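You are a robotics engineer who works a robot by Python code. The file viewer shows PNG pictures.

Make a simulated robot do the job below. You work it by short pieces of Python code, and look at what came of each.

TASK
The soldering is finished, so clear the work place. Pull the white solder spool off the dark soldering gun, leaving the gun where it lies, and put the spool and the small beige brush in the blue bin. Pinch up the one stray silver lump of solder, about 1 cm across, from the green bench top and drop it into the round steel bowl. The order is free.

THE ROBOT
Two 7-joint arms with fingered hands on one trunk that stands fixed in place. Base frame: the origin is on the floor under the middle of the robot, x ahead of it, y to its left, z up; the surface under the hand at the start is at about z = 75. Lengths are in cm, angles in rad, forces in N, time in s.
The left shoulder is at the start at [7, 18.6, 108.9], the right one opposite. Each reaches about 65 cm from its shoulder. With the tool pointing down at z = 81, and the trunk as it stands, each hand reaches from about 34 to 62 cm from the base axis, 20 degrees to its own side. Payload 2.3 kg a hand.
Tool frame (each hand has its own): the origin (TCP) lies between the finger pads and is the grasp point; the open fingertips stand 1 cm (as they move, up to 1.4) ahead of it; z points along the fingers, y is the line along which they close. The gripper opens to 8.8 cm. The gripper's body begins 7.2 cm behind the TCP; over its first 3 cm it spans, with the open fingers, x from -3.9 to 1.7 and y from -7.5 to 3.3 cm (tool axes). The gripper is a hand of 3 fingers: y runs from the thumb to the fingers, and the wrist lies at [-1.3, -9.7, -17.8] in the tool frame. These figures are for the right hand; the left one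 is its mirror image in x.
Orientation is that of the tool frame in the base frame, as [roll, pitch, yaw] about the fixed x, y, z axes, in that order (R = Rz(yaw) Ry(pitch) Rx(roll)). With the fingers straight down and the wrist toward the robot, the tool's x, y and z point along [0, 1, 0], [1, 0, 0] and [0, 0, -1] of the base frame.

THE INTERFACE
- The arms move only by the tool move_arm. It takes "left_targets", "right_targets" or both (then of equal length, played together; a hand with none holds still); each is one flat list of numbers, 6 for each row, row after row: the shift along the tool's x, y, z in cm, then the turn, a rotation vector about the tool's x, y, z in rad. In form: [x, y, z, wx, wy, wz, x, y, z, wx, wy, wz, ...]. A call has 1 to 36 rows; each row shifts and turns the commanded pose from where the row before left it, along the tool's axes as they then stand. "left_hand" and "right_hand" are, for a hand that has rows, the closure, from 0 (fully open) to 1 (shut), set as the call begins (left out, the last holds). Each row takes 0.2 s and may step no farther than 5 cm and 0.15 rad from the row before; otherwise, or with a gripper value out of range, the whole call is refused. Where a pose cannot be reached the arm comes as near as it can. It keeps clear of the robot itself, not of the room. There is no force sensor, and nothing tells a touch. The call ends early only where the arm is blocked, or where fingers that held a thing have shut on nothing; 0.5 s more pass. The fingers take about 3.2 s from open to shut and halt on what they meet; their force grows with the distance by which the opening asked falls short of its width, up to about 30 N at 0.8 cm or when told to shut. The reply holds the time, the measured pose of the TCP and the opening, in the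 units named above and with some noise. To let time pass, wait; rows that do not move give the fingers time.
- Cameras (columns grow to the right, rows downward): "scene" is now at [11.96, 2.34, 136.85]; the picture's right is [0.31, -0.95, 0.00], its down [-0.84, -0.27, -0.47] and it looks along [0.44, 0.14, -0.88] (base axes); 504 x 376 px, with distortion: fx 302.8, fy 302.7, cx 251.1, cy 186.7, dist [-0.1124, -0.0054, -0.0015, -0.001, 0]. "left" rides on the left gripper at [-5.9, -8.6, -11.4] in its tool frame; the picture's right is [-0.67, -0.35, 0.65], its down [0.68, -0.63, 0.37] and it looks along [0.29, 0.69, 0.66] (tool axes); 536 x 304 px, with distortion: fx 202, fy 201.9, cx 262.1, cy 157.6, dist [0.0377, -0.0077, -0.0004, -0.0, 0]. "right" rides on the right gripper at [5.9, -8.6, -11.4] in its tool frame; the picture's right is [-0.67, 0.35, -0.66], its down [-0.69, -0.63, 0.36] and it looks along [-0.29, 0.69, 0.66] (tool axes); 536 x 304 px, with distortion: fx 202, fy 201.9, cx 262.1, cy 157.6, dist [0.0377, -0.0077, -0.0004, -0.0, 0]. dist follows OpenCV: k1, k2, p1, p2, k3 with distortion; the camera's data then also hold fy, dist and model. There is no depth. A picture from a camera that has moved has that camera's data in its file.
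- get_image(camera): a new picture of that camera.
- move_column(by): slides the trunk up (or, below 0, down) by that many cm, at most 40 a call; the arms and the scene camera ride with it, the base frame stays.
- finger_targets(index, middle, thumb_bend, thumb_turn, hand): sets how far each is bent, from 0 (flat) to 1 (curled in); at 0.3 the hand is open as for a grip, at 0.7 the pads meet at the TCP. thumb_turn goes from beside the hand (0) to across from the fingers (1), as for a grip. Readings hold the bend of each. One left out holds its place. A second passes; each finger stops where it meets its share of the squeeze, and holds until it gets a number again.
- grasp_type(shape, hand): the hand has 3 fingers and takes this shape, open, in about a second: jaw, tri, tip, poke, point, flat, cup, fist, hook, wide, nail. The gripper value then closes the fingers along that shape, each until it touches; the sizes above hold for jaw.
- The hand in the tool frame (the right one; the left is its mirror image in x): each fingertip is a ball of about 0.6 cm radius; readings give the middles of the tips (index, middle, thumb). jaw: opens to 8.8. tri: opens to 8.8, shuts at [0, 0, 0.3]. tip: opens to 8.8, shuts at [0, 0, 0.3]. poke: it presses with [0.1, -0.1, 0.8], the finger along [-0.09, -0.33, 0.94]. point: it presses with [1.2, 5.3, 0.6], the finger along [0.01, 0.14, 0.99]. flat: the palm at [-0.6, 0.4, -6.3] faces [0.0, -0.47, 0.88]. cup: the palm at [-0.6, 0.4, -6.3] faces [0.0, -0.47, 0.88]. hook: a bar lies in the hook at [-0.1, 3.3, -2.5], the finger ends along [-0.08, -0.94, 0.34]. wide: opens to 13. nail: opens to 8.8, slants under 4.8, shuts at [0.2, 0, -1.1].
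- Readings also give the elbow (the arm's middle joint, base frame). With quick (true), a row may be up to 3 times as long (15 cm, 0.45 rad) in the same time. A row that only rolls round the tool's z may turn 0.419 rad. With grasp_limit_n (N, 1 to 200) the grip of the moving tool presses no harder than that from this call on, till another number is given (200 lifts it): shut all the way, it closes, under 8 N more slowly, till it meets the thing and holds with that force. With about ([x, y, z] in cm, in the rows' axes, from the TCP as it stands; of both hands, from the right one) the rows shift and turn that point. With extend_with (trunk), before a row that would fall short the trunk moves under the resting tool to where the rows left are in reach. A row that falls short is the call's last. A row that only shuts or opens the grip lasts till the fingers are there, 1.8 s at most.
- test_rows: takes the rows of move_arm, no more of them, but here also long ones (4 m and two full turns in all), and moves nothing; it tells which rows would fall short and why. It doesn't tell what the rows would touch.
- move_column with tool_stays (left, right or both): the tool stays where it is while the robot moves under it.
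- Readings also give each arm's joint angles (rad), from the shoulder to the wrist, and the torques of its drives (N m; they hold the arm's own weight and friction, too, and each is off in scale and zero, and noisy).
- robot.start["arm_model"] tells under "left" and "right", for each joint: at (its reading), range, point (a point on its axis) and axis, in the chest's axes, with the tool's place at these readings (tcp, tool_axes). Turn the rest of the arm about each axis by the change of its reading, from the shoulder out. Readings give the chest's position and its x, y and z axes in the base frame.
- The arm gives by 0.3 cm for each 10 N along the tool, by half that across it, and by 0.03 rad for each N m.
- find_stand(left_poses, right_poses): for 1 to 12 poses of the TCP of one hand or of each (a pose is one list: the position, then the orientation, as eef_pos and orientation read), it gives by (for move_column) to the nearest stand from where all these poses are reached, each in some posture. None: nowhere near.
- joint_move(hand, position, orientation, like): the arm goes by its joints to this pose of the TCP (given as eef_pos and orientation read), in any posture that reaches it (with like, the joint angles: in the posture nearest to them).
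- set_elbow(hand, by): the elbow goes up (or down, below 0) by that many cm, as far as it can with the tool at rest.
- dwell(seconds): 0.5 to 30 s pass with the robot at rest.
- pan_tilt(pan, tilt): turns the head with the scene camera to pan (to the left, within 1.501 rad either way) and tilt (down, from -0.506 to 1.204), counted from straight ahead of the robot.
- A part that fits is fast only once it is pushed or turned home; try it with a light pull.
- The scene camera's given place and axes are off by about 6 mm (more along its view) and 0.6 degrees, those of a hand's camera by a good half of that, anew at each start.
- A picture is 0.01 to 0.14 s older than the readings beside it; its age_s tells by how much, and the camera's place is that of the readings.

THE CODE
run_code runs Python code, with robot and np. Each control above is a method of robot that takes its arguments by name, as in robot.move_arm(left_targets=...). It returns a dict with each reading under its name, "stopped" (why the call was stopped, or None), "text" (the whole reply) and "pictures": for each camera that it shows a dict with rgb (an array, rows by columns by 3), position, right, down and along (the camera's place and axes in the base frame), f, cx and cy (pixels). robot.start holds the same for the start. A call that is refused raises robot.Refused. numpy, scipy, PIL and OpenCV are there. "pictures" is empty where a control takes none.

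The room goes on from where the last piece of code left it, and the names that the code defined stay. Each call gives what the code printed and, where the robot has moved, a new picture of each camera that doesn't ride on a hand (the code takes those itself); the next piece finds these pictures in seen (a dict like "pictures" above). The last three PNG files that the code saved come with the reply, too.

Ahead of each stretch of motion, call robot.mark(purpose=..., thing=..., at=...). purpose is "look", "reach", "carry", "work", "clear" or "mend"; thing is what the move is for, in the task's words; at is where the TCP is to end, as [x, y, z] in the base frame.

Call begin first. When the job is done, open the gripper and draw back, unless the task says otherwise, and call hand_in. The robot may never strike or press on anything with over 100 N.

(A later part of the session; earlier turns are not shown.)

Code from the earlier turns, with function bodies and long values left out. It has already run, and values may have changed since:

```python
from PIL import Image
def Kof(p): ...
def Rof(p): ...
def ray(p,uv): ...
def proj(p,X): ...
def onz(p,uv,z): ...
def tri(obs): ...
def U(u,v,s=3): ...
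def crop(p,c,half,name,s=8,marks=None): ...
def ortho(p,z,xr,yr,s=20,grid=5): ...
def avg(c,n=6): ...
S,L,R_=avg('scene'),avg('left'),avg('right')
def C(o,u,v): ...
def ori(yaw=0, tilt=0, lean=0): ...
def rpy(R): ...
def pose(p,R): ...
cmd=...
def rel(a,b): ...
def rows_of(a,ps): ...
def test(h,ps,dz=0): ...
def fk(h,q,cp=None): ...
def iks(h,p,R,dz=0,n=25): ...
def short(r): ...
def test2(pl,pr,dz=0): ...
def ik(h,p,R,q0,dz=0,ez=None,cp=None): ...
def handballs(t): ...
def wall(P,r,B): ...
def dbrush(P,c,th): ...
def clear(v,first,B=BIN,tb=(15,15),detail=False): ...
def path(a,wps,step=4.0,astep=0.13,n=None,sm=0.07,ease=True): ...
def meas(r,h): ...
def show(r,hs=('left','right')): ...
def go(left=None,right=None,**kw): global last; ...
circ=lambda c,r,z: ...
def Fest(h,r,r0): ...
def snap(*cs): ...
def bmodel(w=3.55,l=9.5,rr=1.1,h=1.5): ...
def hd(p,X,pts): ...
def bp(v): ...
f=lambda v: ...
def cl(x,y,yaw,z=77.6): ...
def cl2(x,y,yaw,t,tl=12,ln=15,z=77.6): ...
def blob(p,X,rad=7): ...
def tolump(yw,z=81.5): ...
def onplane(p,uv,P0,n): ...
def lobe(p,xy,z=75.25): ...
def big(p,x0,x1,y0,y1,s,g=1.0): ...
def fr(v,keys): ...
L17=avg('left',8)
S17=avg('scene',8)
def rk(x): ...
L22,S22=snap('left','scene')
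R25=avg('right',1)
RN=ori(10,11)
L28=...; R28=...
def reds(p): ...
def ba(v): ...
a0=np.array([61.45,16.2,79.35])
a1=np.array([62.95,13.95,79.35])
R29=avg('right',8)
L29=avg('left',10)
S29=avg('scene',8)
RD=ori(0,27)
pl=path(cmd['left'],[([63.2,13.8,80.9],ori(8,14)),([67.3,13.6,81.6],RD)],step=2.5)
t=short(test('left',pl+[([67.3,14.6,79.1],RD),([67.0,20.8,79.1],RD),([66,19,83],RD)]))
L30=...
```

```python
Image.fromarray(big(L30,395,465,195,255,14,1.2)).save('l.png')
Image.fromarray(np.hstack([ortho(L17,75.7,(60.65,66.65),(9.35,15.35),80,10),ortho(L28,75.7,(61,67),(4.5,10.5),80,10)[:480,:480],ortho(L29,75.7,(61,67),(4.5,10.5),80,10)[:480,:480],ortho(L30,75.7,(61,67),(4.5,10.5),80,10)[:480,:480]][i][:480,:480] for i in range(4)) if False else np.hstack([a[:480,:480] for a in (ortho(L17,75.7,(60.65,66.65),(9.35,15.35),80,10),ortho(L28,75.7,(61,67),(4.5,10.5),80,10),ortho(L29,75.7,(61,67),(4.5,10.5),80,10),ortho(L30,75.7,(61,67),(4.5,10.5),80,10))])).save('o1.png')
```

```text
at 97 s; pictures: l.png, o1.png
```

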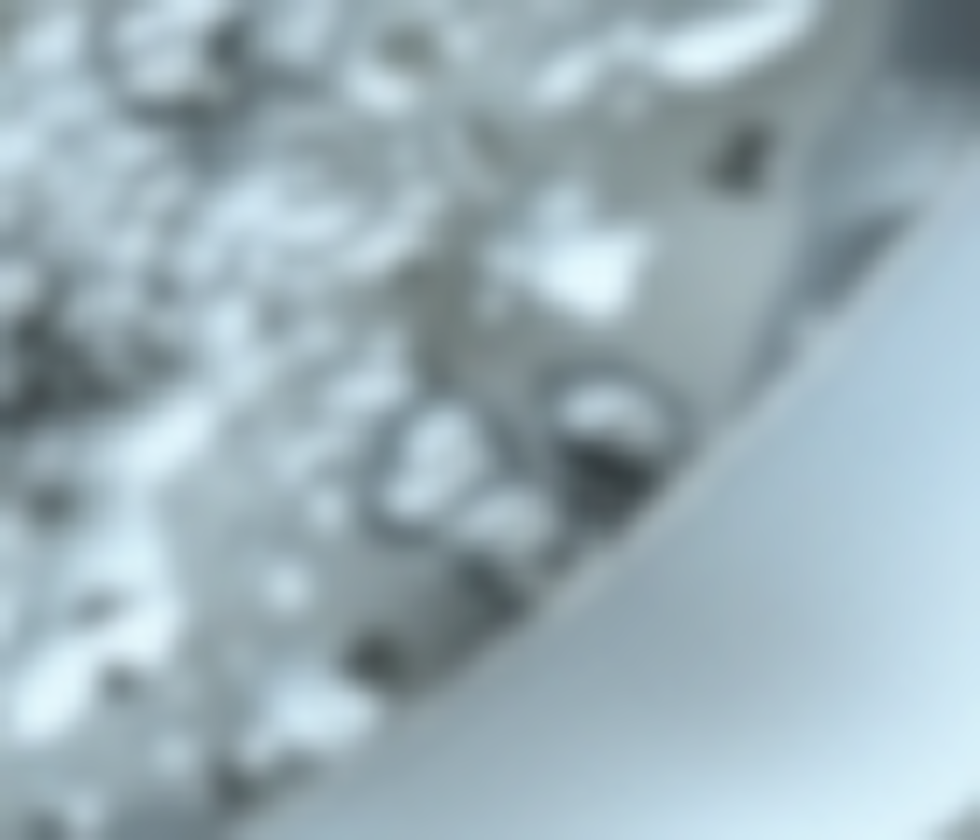

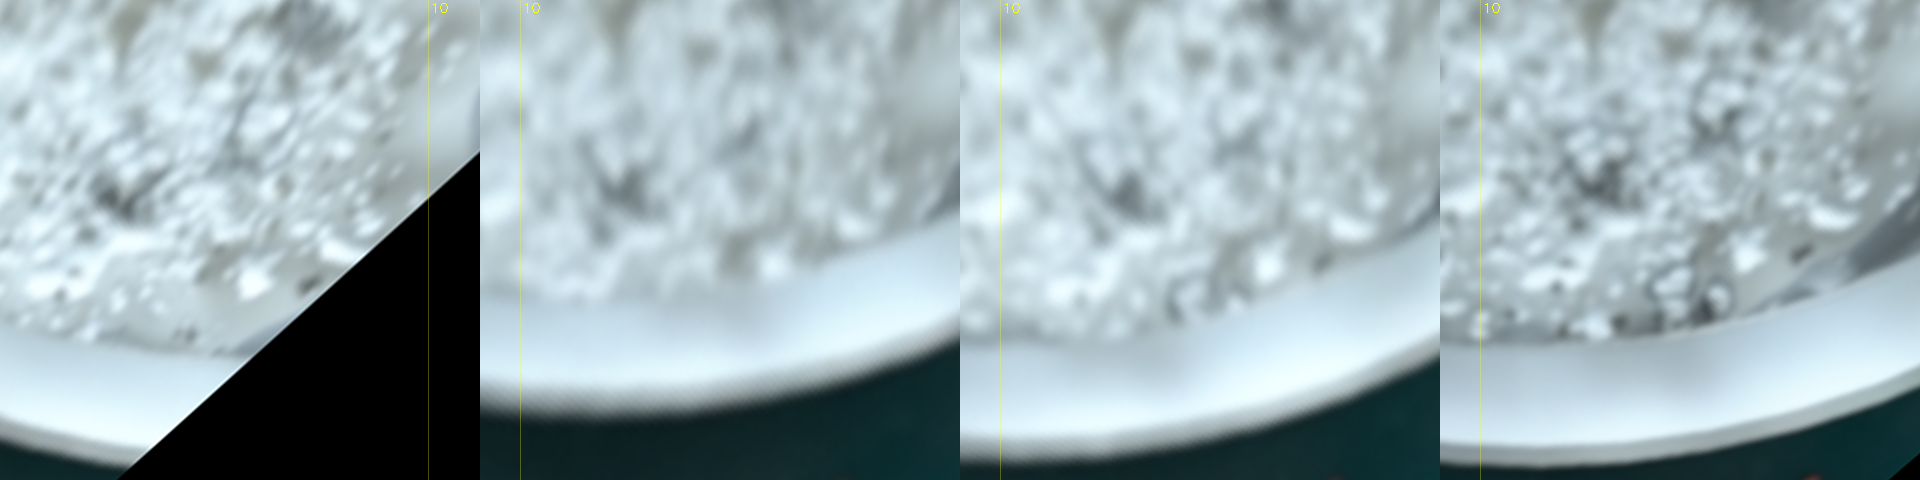

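```python
r=robot.grasp_type(shape='poke',hand='left'); last=r; show(r,['left'])
pl=[(p,RD) for p in ([67.25,14.0,80.9],[67.2,14.5,79.9],[67.2,15.0,79.3],[67.2,15.5,79.1])]
r=go(left=pl,grasp_limit_n=200)
if r['stopped'] is None and r['left_fingertips'][2][2]<-3:
    r=go(left=[([67.2-0.3*(y-15.5)/5,y,79.1],RD) for y in (15.9,16.5,17.3,18.1,18.9,19.6,20.2,20.5)])
L31,=snap('left'); S31=avg('scene',4)
Image.fromarray(np.hstack([ortho(p,79.7,(56,78),(0,26),25,2) for p in (S17,S31)])).save('o1.png')
```

```text
t 98.5 stopped None chest [0.54, 0.02, 91.86]
left [67.4  13.69 81.57] err [ 0.1   0.09 -0.03] [ 0.04 -0.07 -0.24] open 0.0 [0.69, 0.89, 1.0, 0.92] [[-0.22, 0.21, 0.36], [0.86, -0.25, -3.48], [-0.98, 0.06, -3.17]]
  q [1.772, 0.154, 0.946, 0.606, 1.391, 0.438, -2.25] tau [8.34, 0.24, 1.49, -1.65, -0.1, -0.3, 0.05] elbow [29.64, 20.4, 95.19]
t 100.0 stopped None chest [0.51, -0.02, 91.86]
left [67.41 15.47 79.19] err [ 0.21 -0.03  0.09] [ 0.04 -0.17 -0.29] open 0.0 [0.71, 0.93, 1.0, 1.0] [[-0.18, 0.02, 0.25], [0.67, -0.26, -3.87], [-0.62, -0.19, -3.46]]
  q [1.737, 0.206, 0.902, 0.644, 1.314, 0.367, -2.159] tau [7.73, 0.53, 1.22, -1.86, -0.15, -0.02, 0.02] elbow [29.5, 21.46, 94.18]
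left joints allow a turn about the tool's z of [0.0, -0.349]
t 102.2 stopped None chest [0.5, 0.03, 91.86]
left [66.93 20.64 79.14] err [0.03 0.14 0.04] [ 0.04 -0.17 -0.29] open 0.0 [0.71, 0.93, 1.0, 1.0] [[-0.24, 0.08, 0.29], [0.67, -0.26, -3.87], [-0.62, -0.19, -3.46]]
  q [1.744, 0.347, 0.922, 0.689, 1.419, 0.304, -2.34] tau [7.46, -0.11, 1.47, -1.99, -0.17, -0.24, 0.09] elbow [29.11, 24.67, 94.41]
left joints allow a turn about the tool's z of [0.0, 0.0]
at 102 s; pictures: scene, left_.png, o1.png
```

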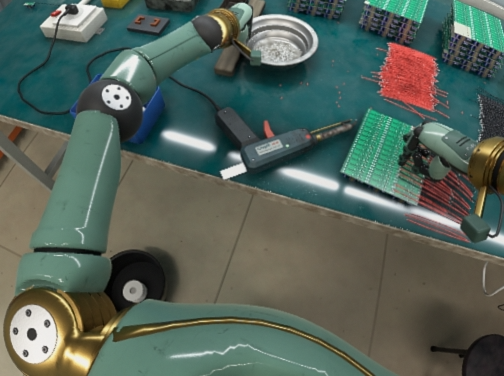

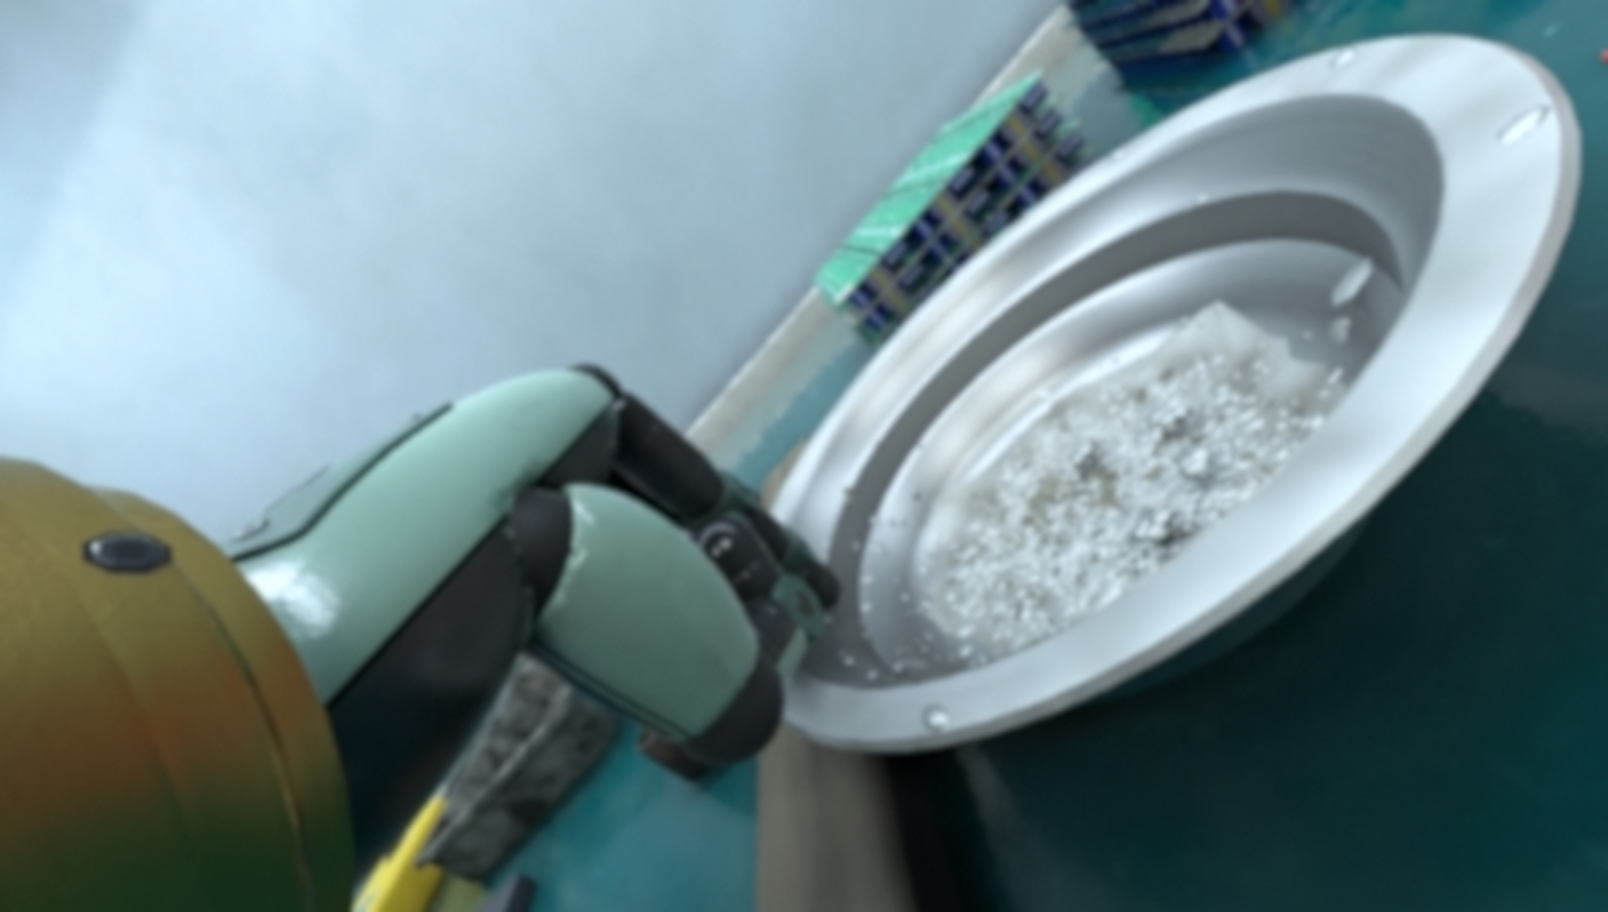

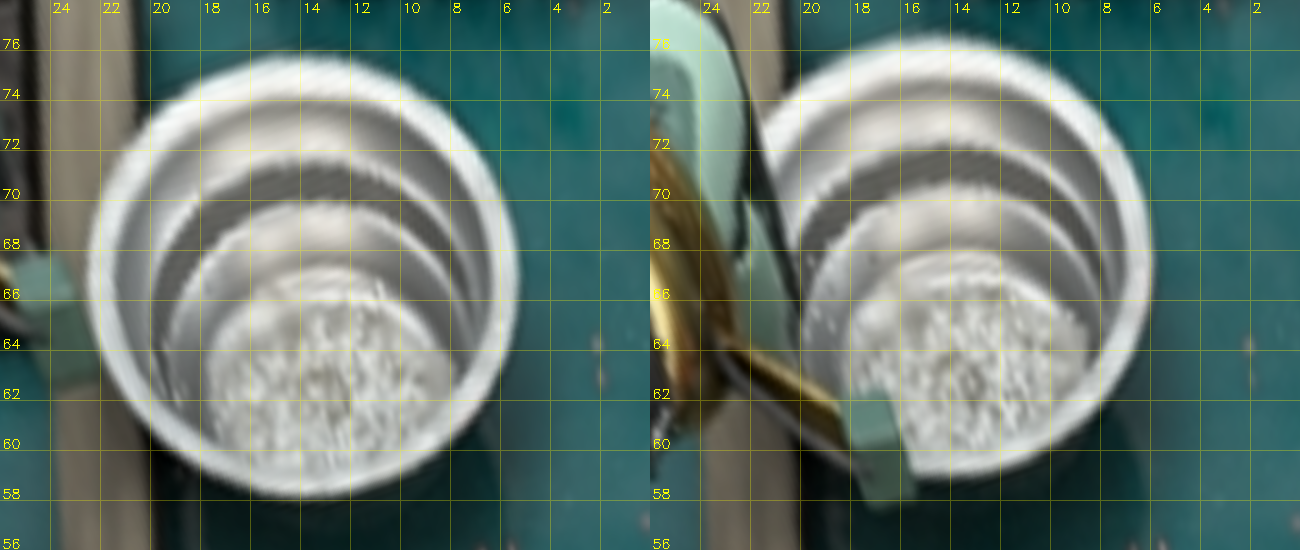

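```python
robot.mark(purpose='clear',thing='steel bowl',at=[49,25,93])
pl=[([66.9,20.0,79.5],RD),([66.85,19.6,80.8],RD),([66.6,19.3,82.8],ori(-1,26)),([66,19.2,84.8],ori(-2,24))]
t=short(test('left',pl)); print(t)
if 'every' in t:
    r=go(left=pl)
    L32,=snap('left'); L32=avg('left',6)
    Image.fromarray(np.hstack([ortho(L30,75.7,(61,67),(4.5,10.5),100,10)[:600,:600],ortho(L32,75.7,(61.3,67.3),(10,16),100,10)[:600,:600]])).save('o1.png')
```

```text
every row is in reach
t 103.5 stopped None chest [0.54, 0.06, 91.86]
left [66.17 19.45 84.78] err [ 0.17  0.25 -0.02] [ 0.13 -0.35  0.09] open 0.0 [0.71, 0.93, 1.0, 1.0] [[-0.13, -0.02, 0.33], [0.67, -0.26, -3.87], [-0.62, -0.19, -3.46]]
  q [1.852, 0.353, 1.072, 0.675, 1.663, 0.515, -2.698] tau [8.32, -0.23, 1.65, -1.01, -0.14, -0.57, 0.1] elbow [28.57, 24.36, 97.09]
left joints allow a turn about the tool's z of [0.0, -0.524]
at 104 s; pictures: scene, left_.png, o1.png
```

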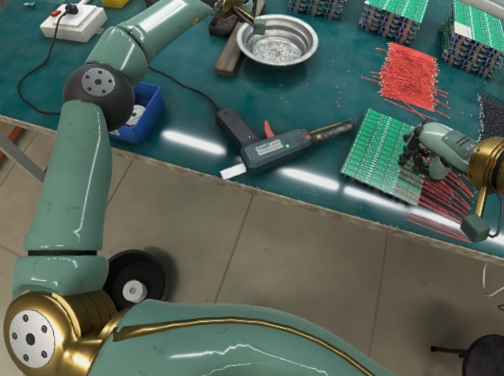

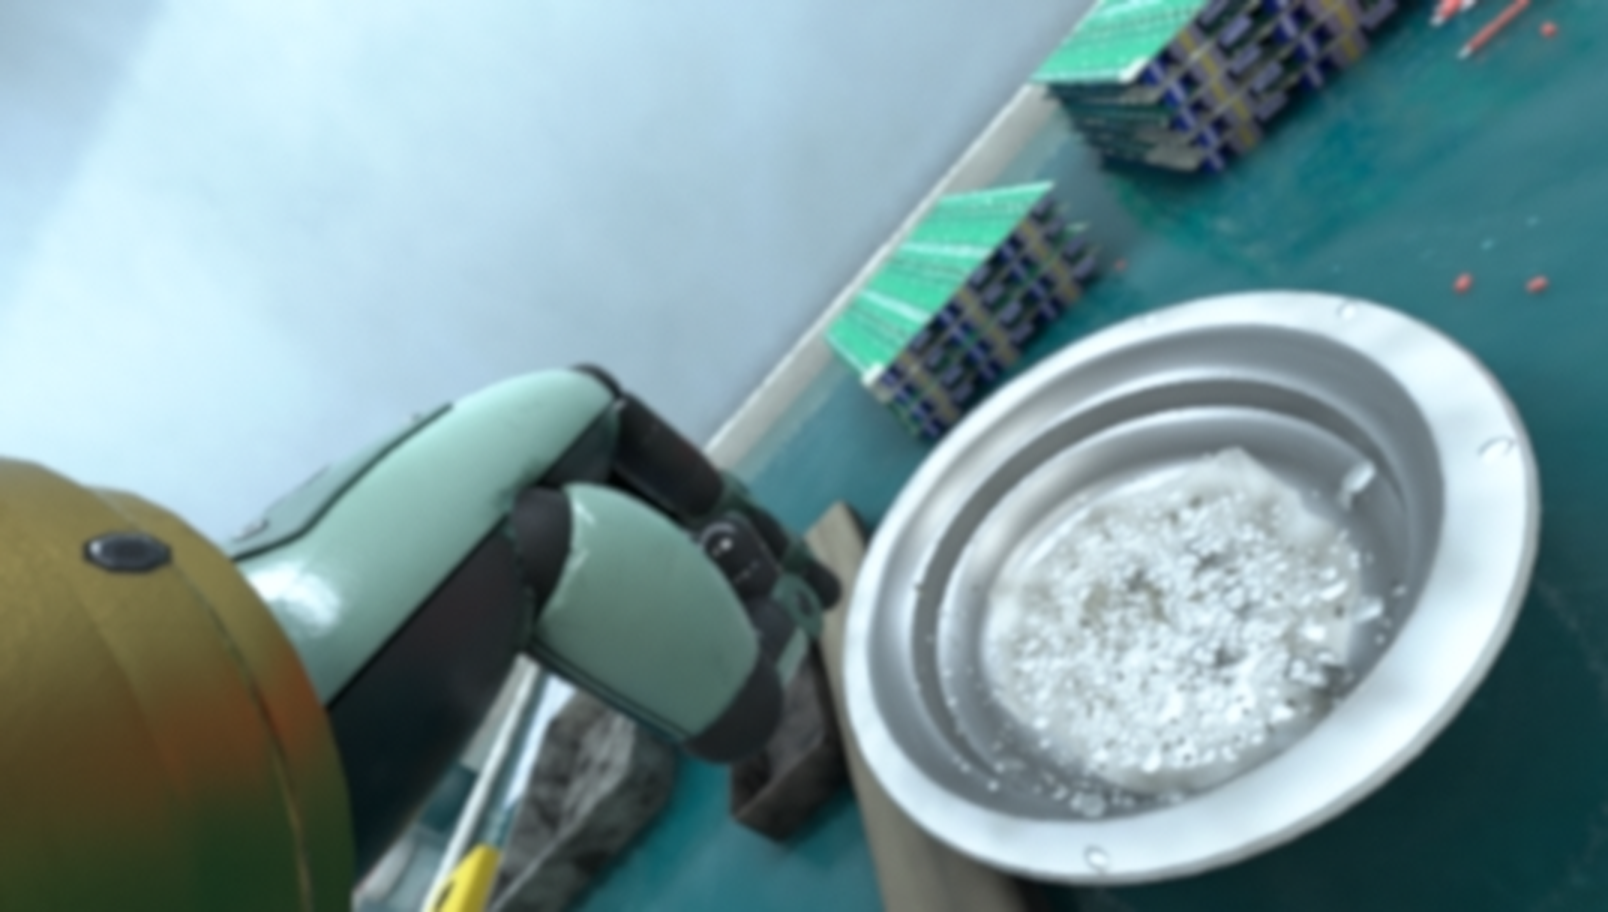

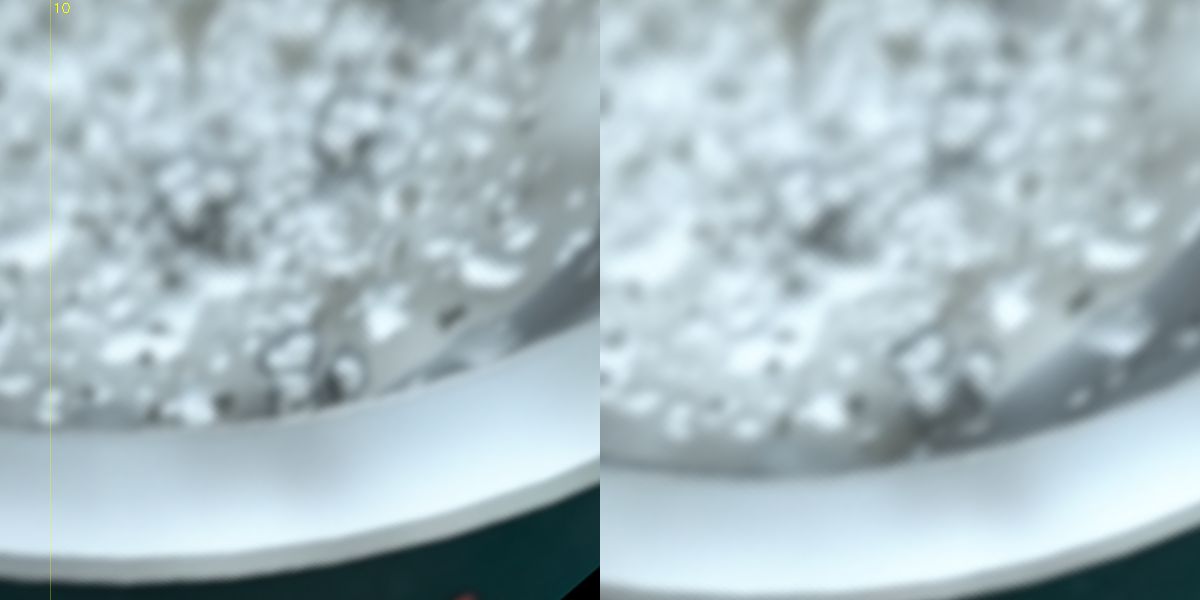

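```python
pl=path(cmd['left'],[([49,25,94],ori(10,15))],n=7)
pr=path(cmd['right'],[([41,-15,91],ori(35,15))],n=7)
t=test2(pl,pr); print(t)
if 'every' in t:
    robot.mark(purpose='clear',thing='work place',at=[49,25,94])
    r=go(left=pl,right=pr)
    robot.grasp_type(shape='jaw',hand='left'); r=robot.grasp_type(shape='jaw',hand='right'); show(r)
    Lf,Sf=snap('left','scene')
    Image.fromarray(np.hstack([ortho(p,78,(30,80),(-8,50),15) for p in (S,Sf)])).save('o1.png')
```

```text
every row is in reach
t 107.4 stopped None chest [0.27, -0.06, 91.8]
left [48.76 25.2  93.72] err [-0.24  0.2  -0.28] [ 0.24 -0.2   0.08] open 0.0 [0.71, 0.93, 1.0, 1.0] [[-0.13, -0.02, 0.33], [0.67, -0.26, -3.87], [-0.62, -0.19, -3.46]]
  q [2.634, 0.846, 0.836, 1.686, 1.511, 1.051, -2.189] tau [4.19, -2.64, 2.94, -1.84, -0.22, -0.21, 0.03] elbow [16.49, 34.87, 105.42]
right [ 40.71 -15.09  90.99] err [-0.29 -0.09 -0.01] [-0.05 -0.02  0.09] open 0.0 [0.71, 0.93, 1.0, 1.0] [[0.18, 0.07, 0.32], [-0.75, -0.33, -4.03], [0.51, -0.31, -3.47]]
  q [2.62, 1.1, 0.969, 2.03, -1.267, -0.829, 0.297] tau [3.94, -2.75, 3.1, -1.52, -0.1, 0.4, -0.02] elbow [14.07, -38.12, 101.5]
left joints allow a turn about the tool's z of [0.524, -1.745]
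right joints allow a turn about the tool's z of [3.142, -1.92]
t 109.3 stopped None chest [0.28, -0.06, 91.8]
left [48.77 25.18 93.73] err [-0.23  0.18 -0.27] [ 0.41 -0.06  0.  ] open 8.73 [0.3, 0.3, 0.33, 0.97] [[-0.49, 4.91, 0.18], [0.92, 4.89, 0.3], [-0.07, -5.04, 0.16]]
  q [2.634, 0.846, 0.836, 1.684, 1.513, 1.051, -2.19] tau [4.78, -2.16, 2.75, -1.54, -0.29, -0.31, 0.07] elbow [16.49, 34.87, 105.42]
right [ 40.7  -15.08  90.98] err [-0.3  -0.08 -0.02] [-0.16 -0.02  0.09] open 7.94 [0.32, 0.35, 0.34, 0.98] [[0.42, 4.85, 0.3], [-0.88, 4.45, 0.39], [0.15, -4.67, 0.2]]
  q [2.621, 1.1, 0.969, 2.03, -1.267, -0.829, 0.297] tau [3.71, -2.21, 2.99, -1.85, -0.12, 0.45, -0.04] elbow [14.07, -38.12, 101.5]
at 111 s; pictures: scene, left_.png, scene_.png, o1.png
```

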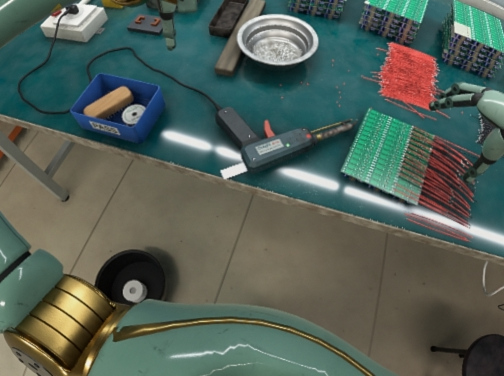

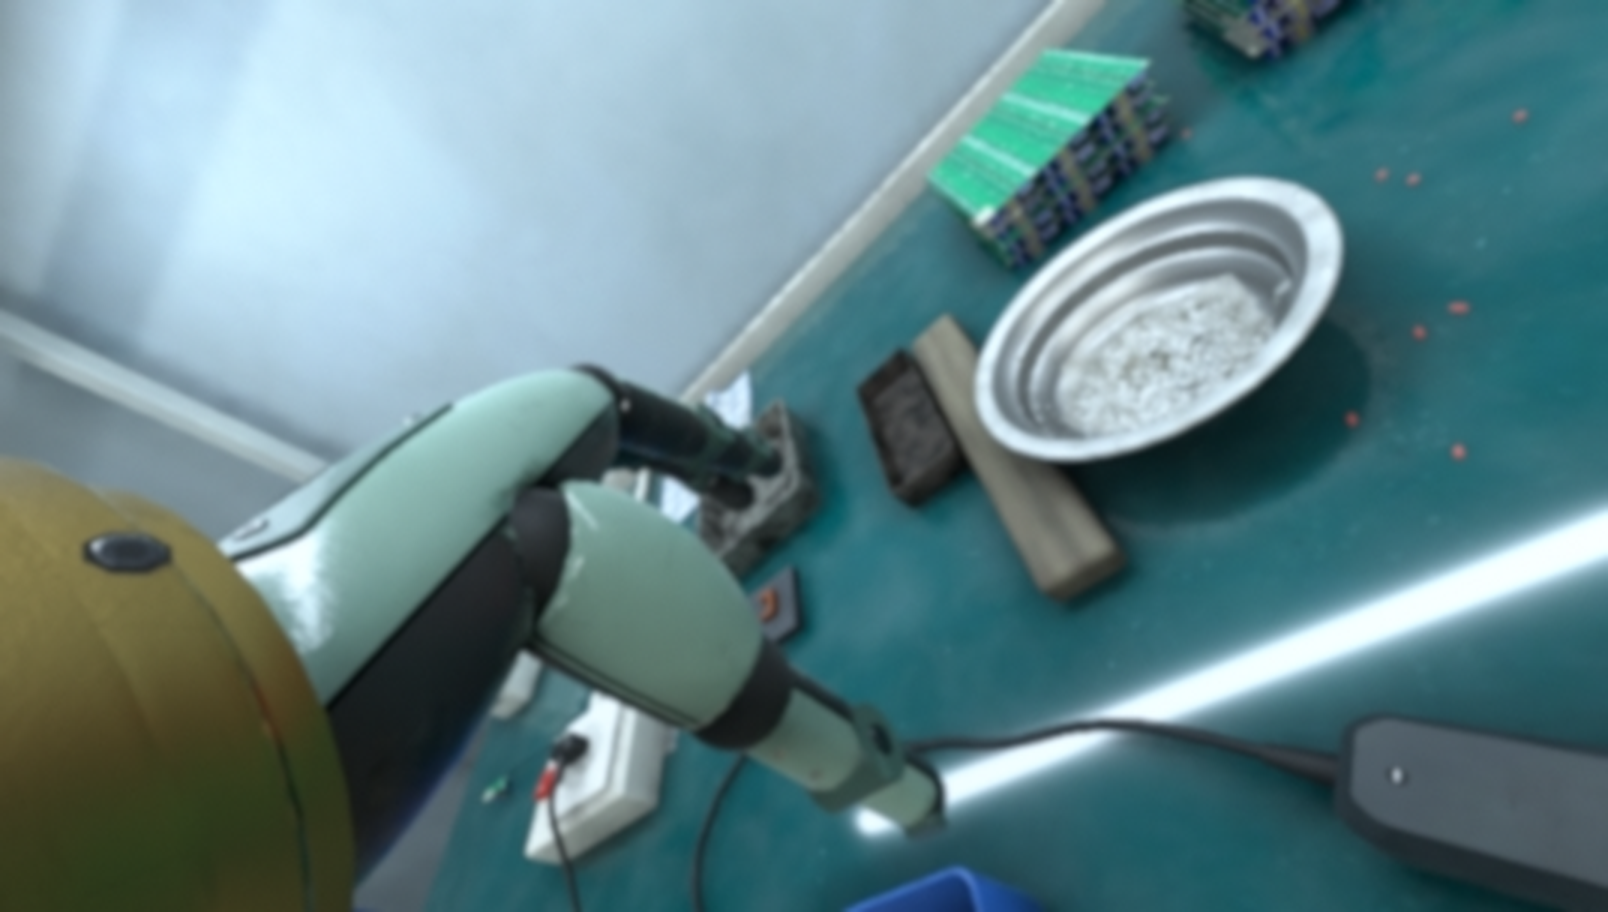

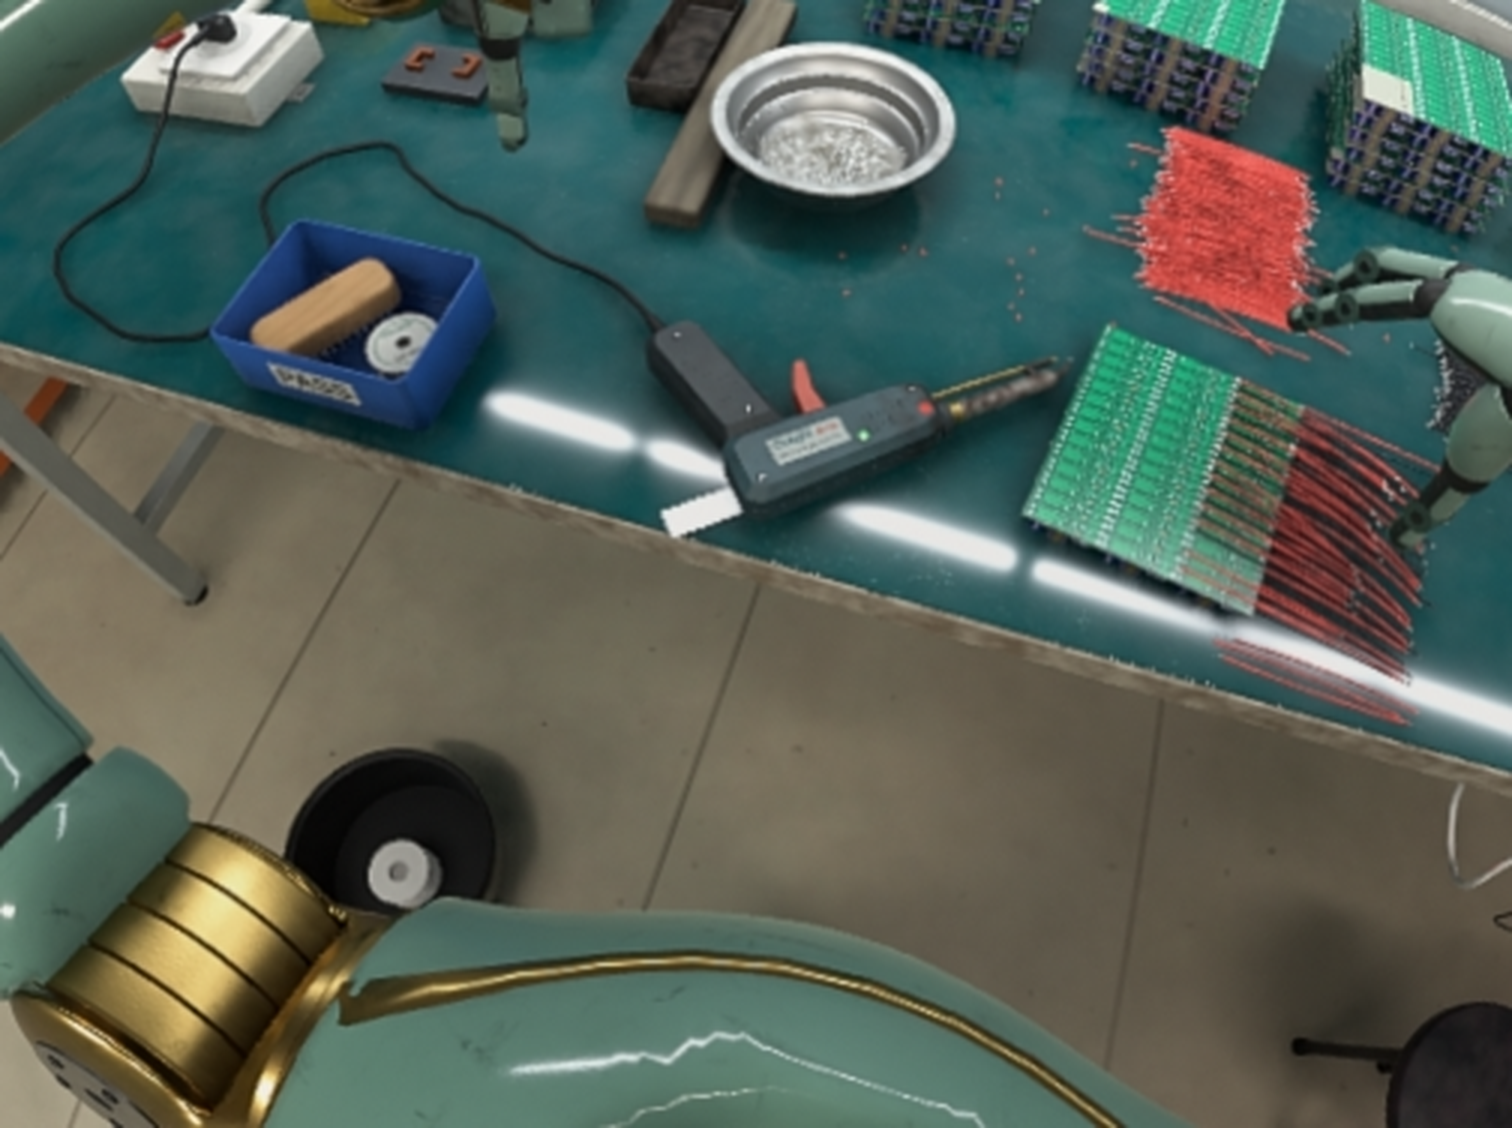

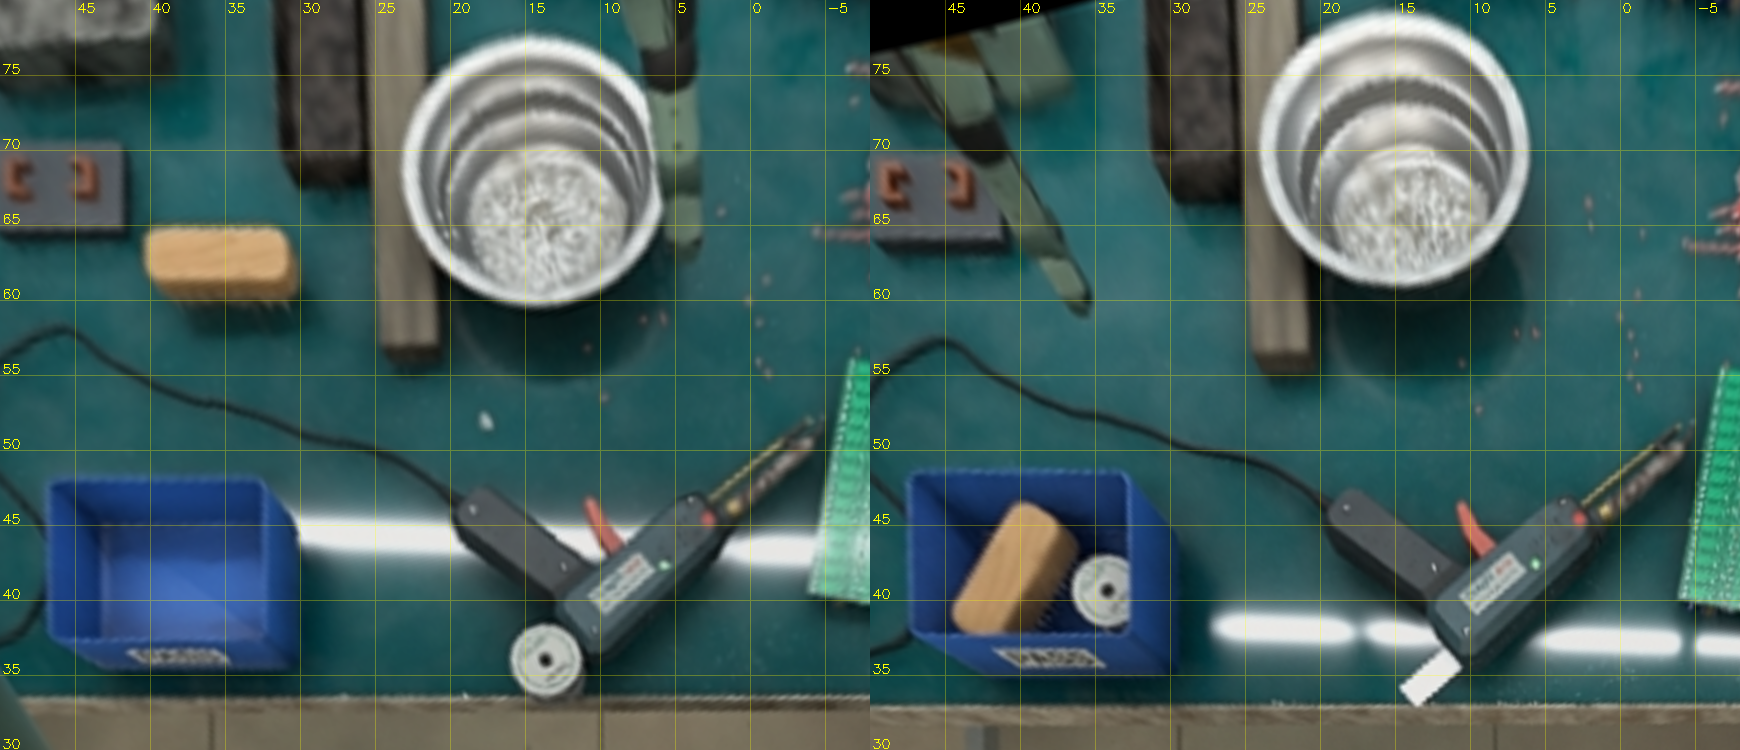

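Request:
hand_in()

```text
Handed in.
```

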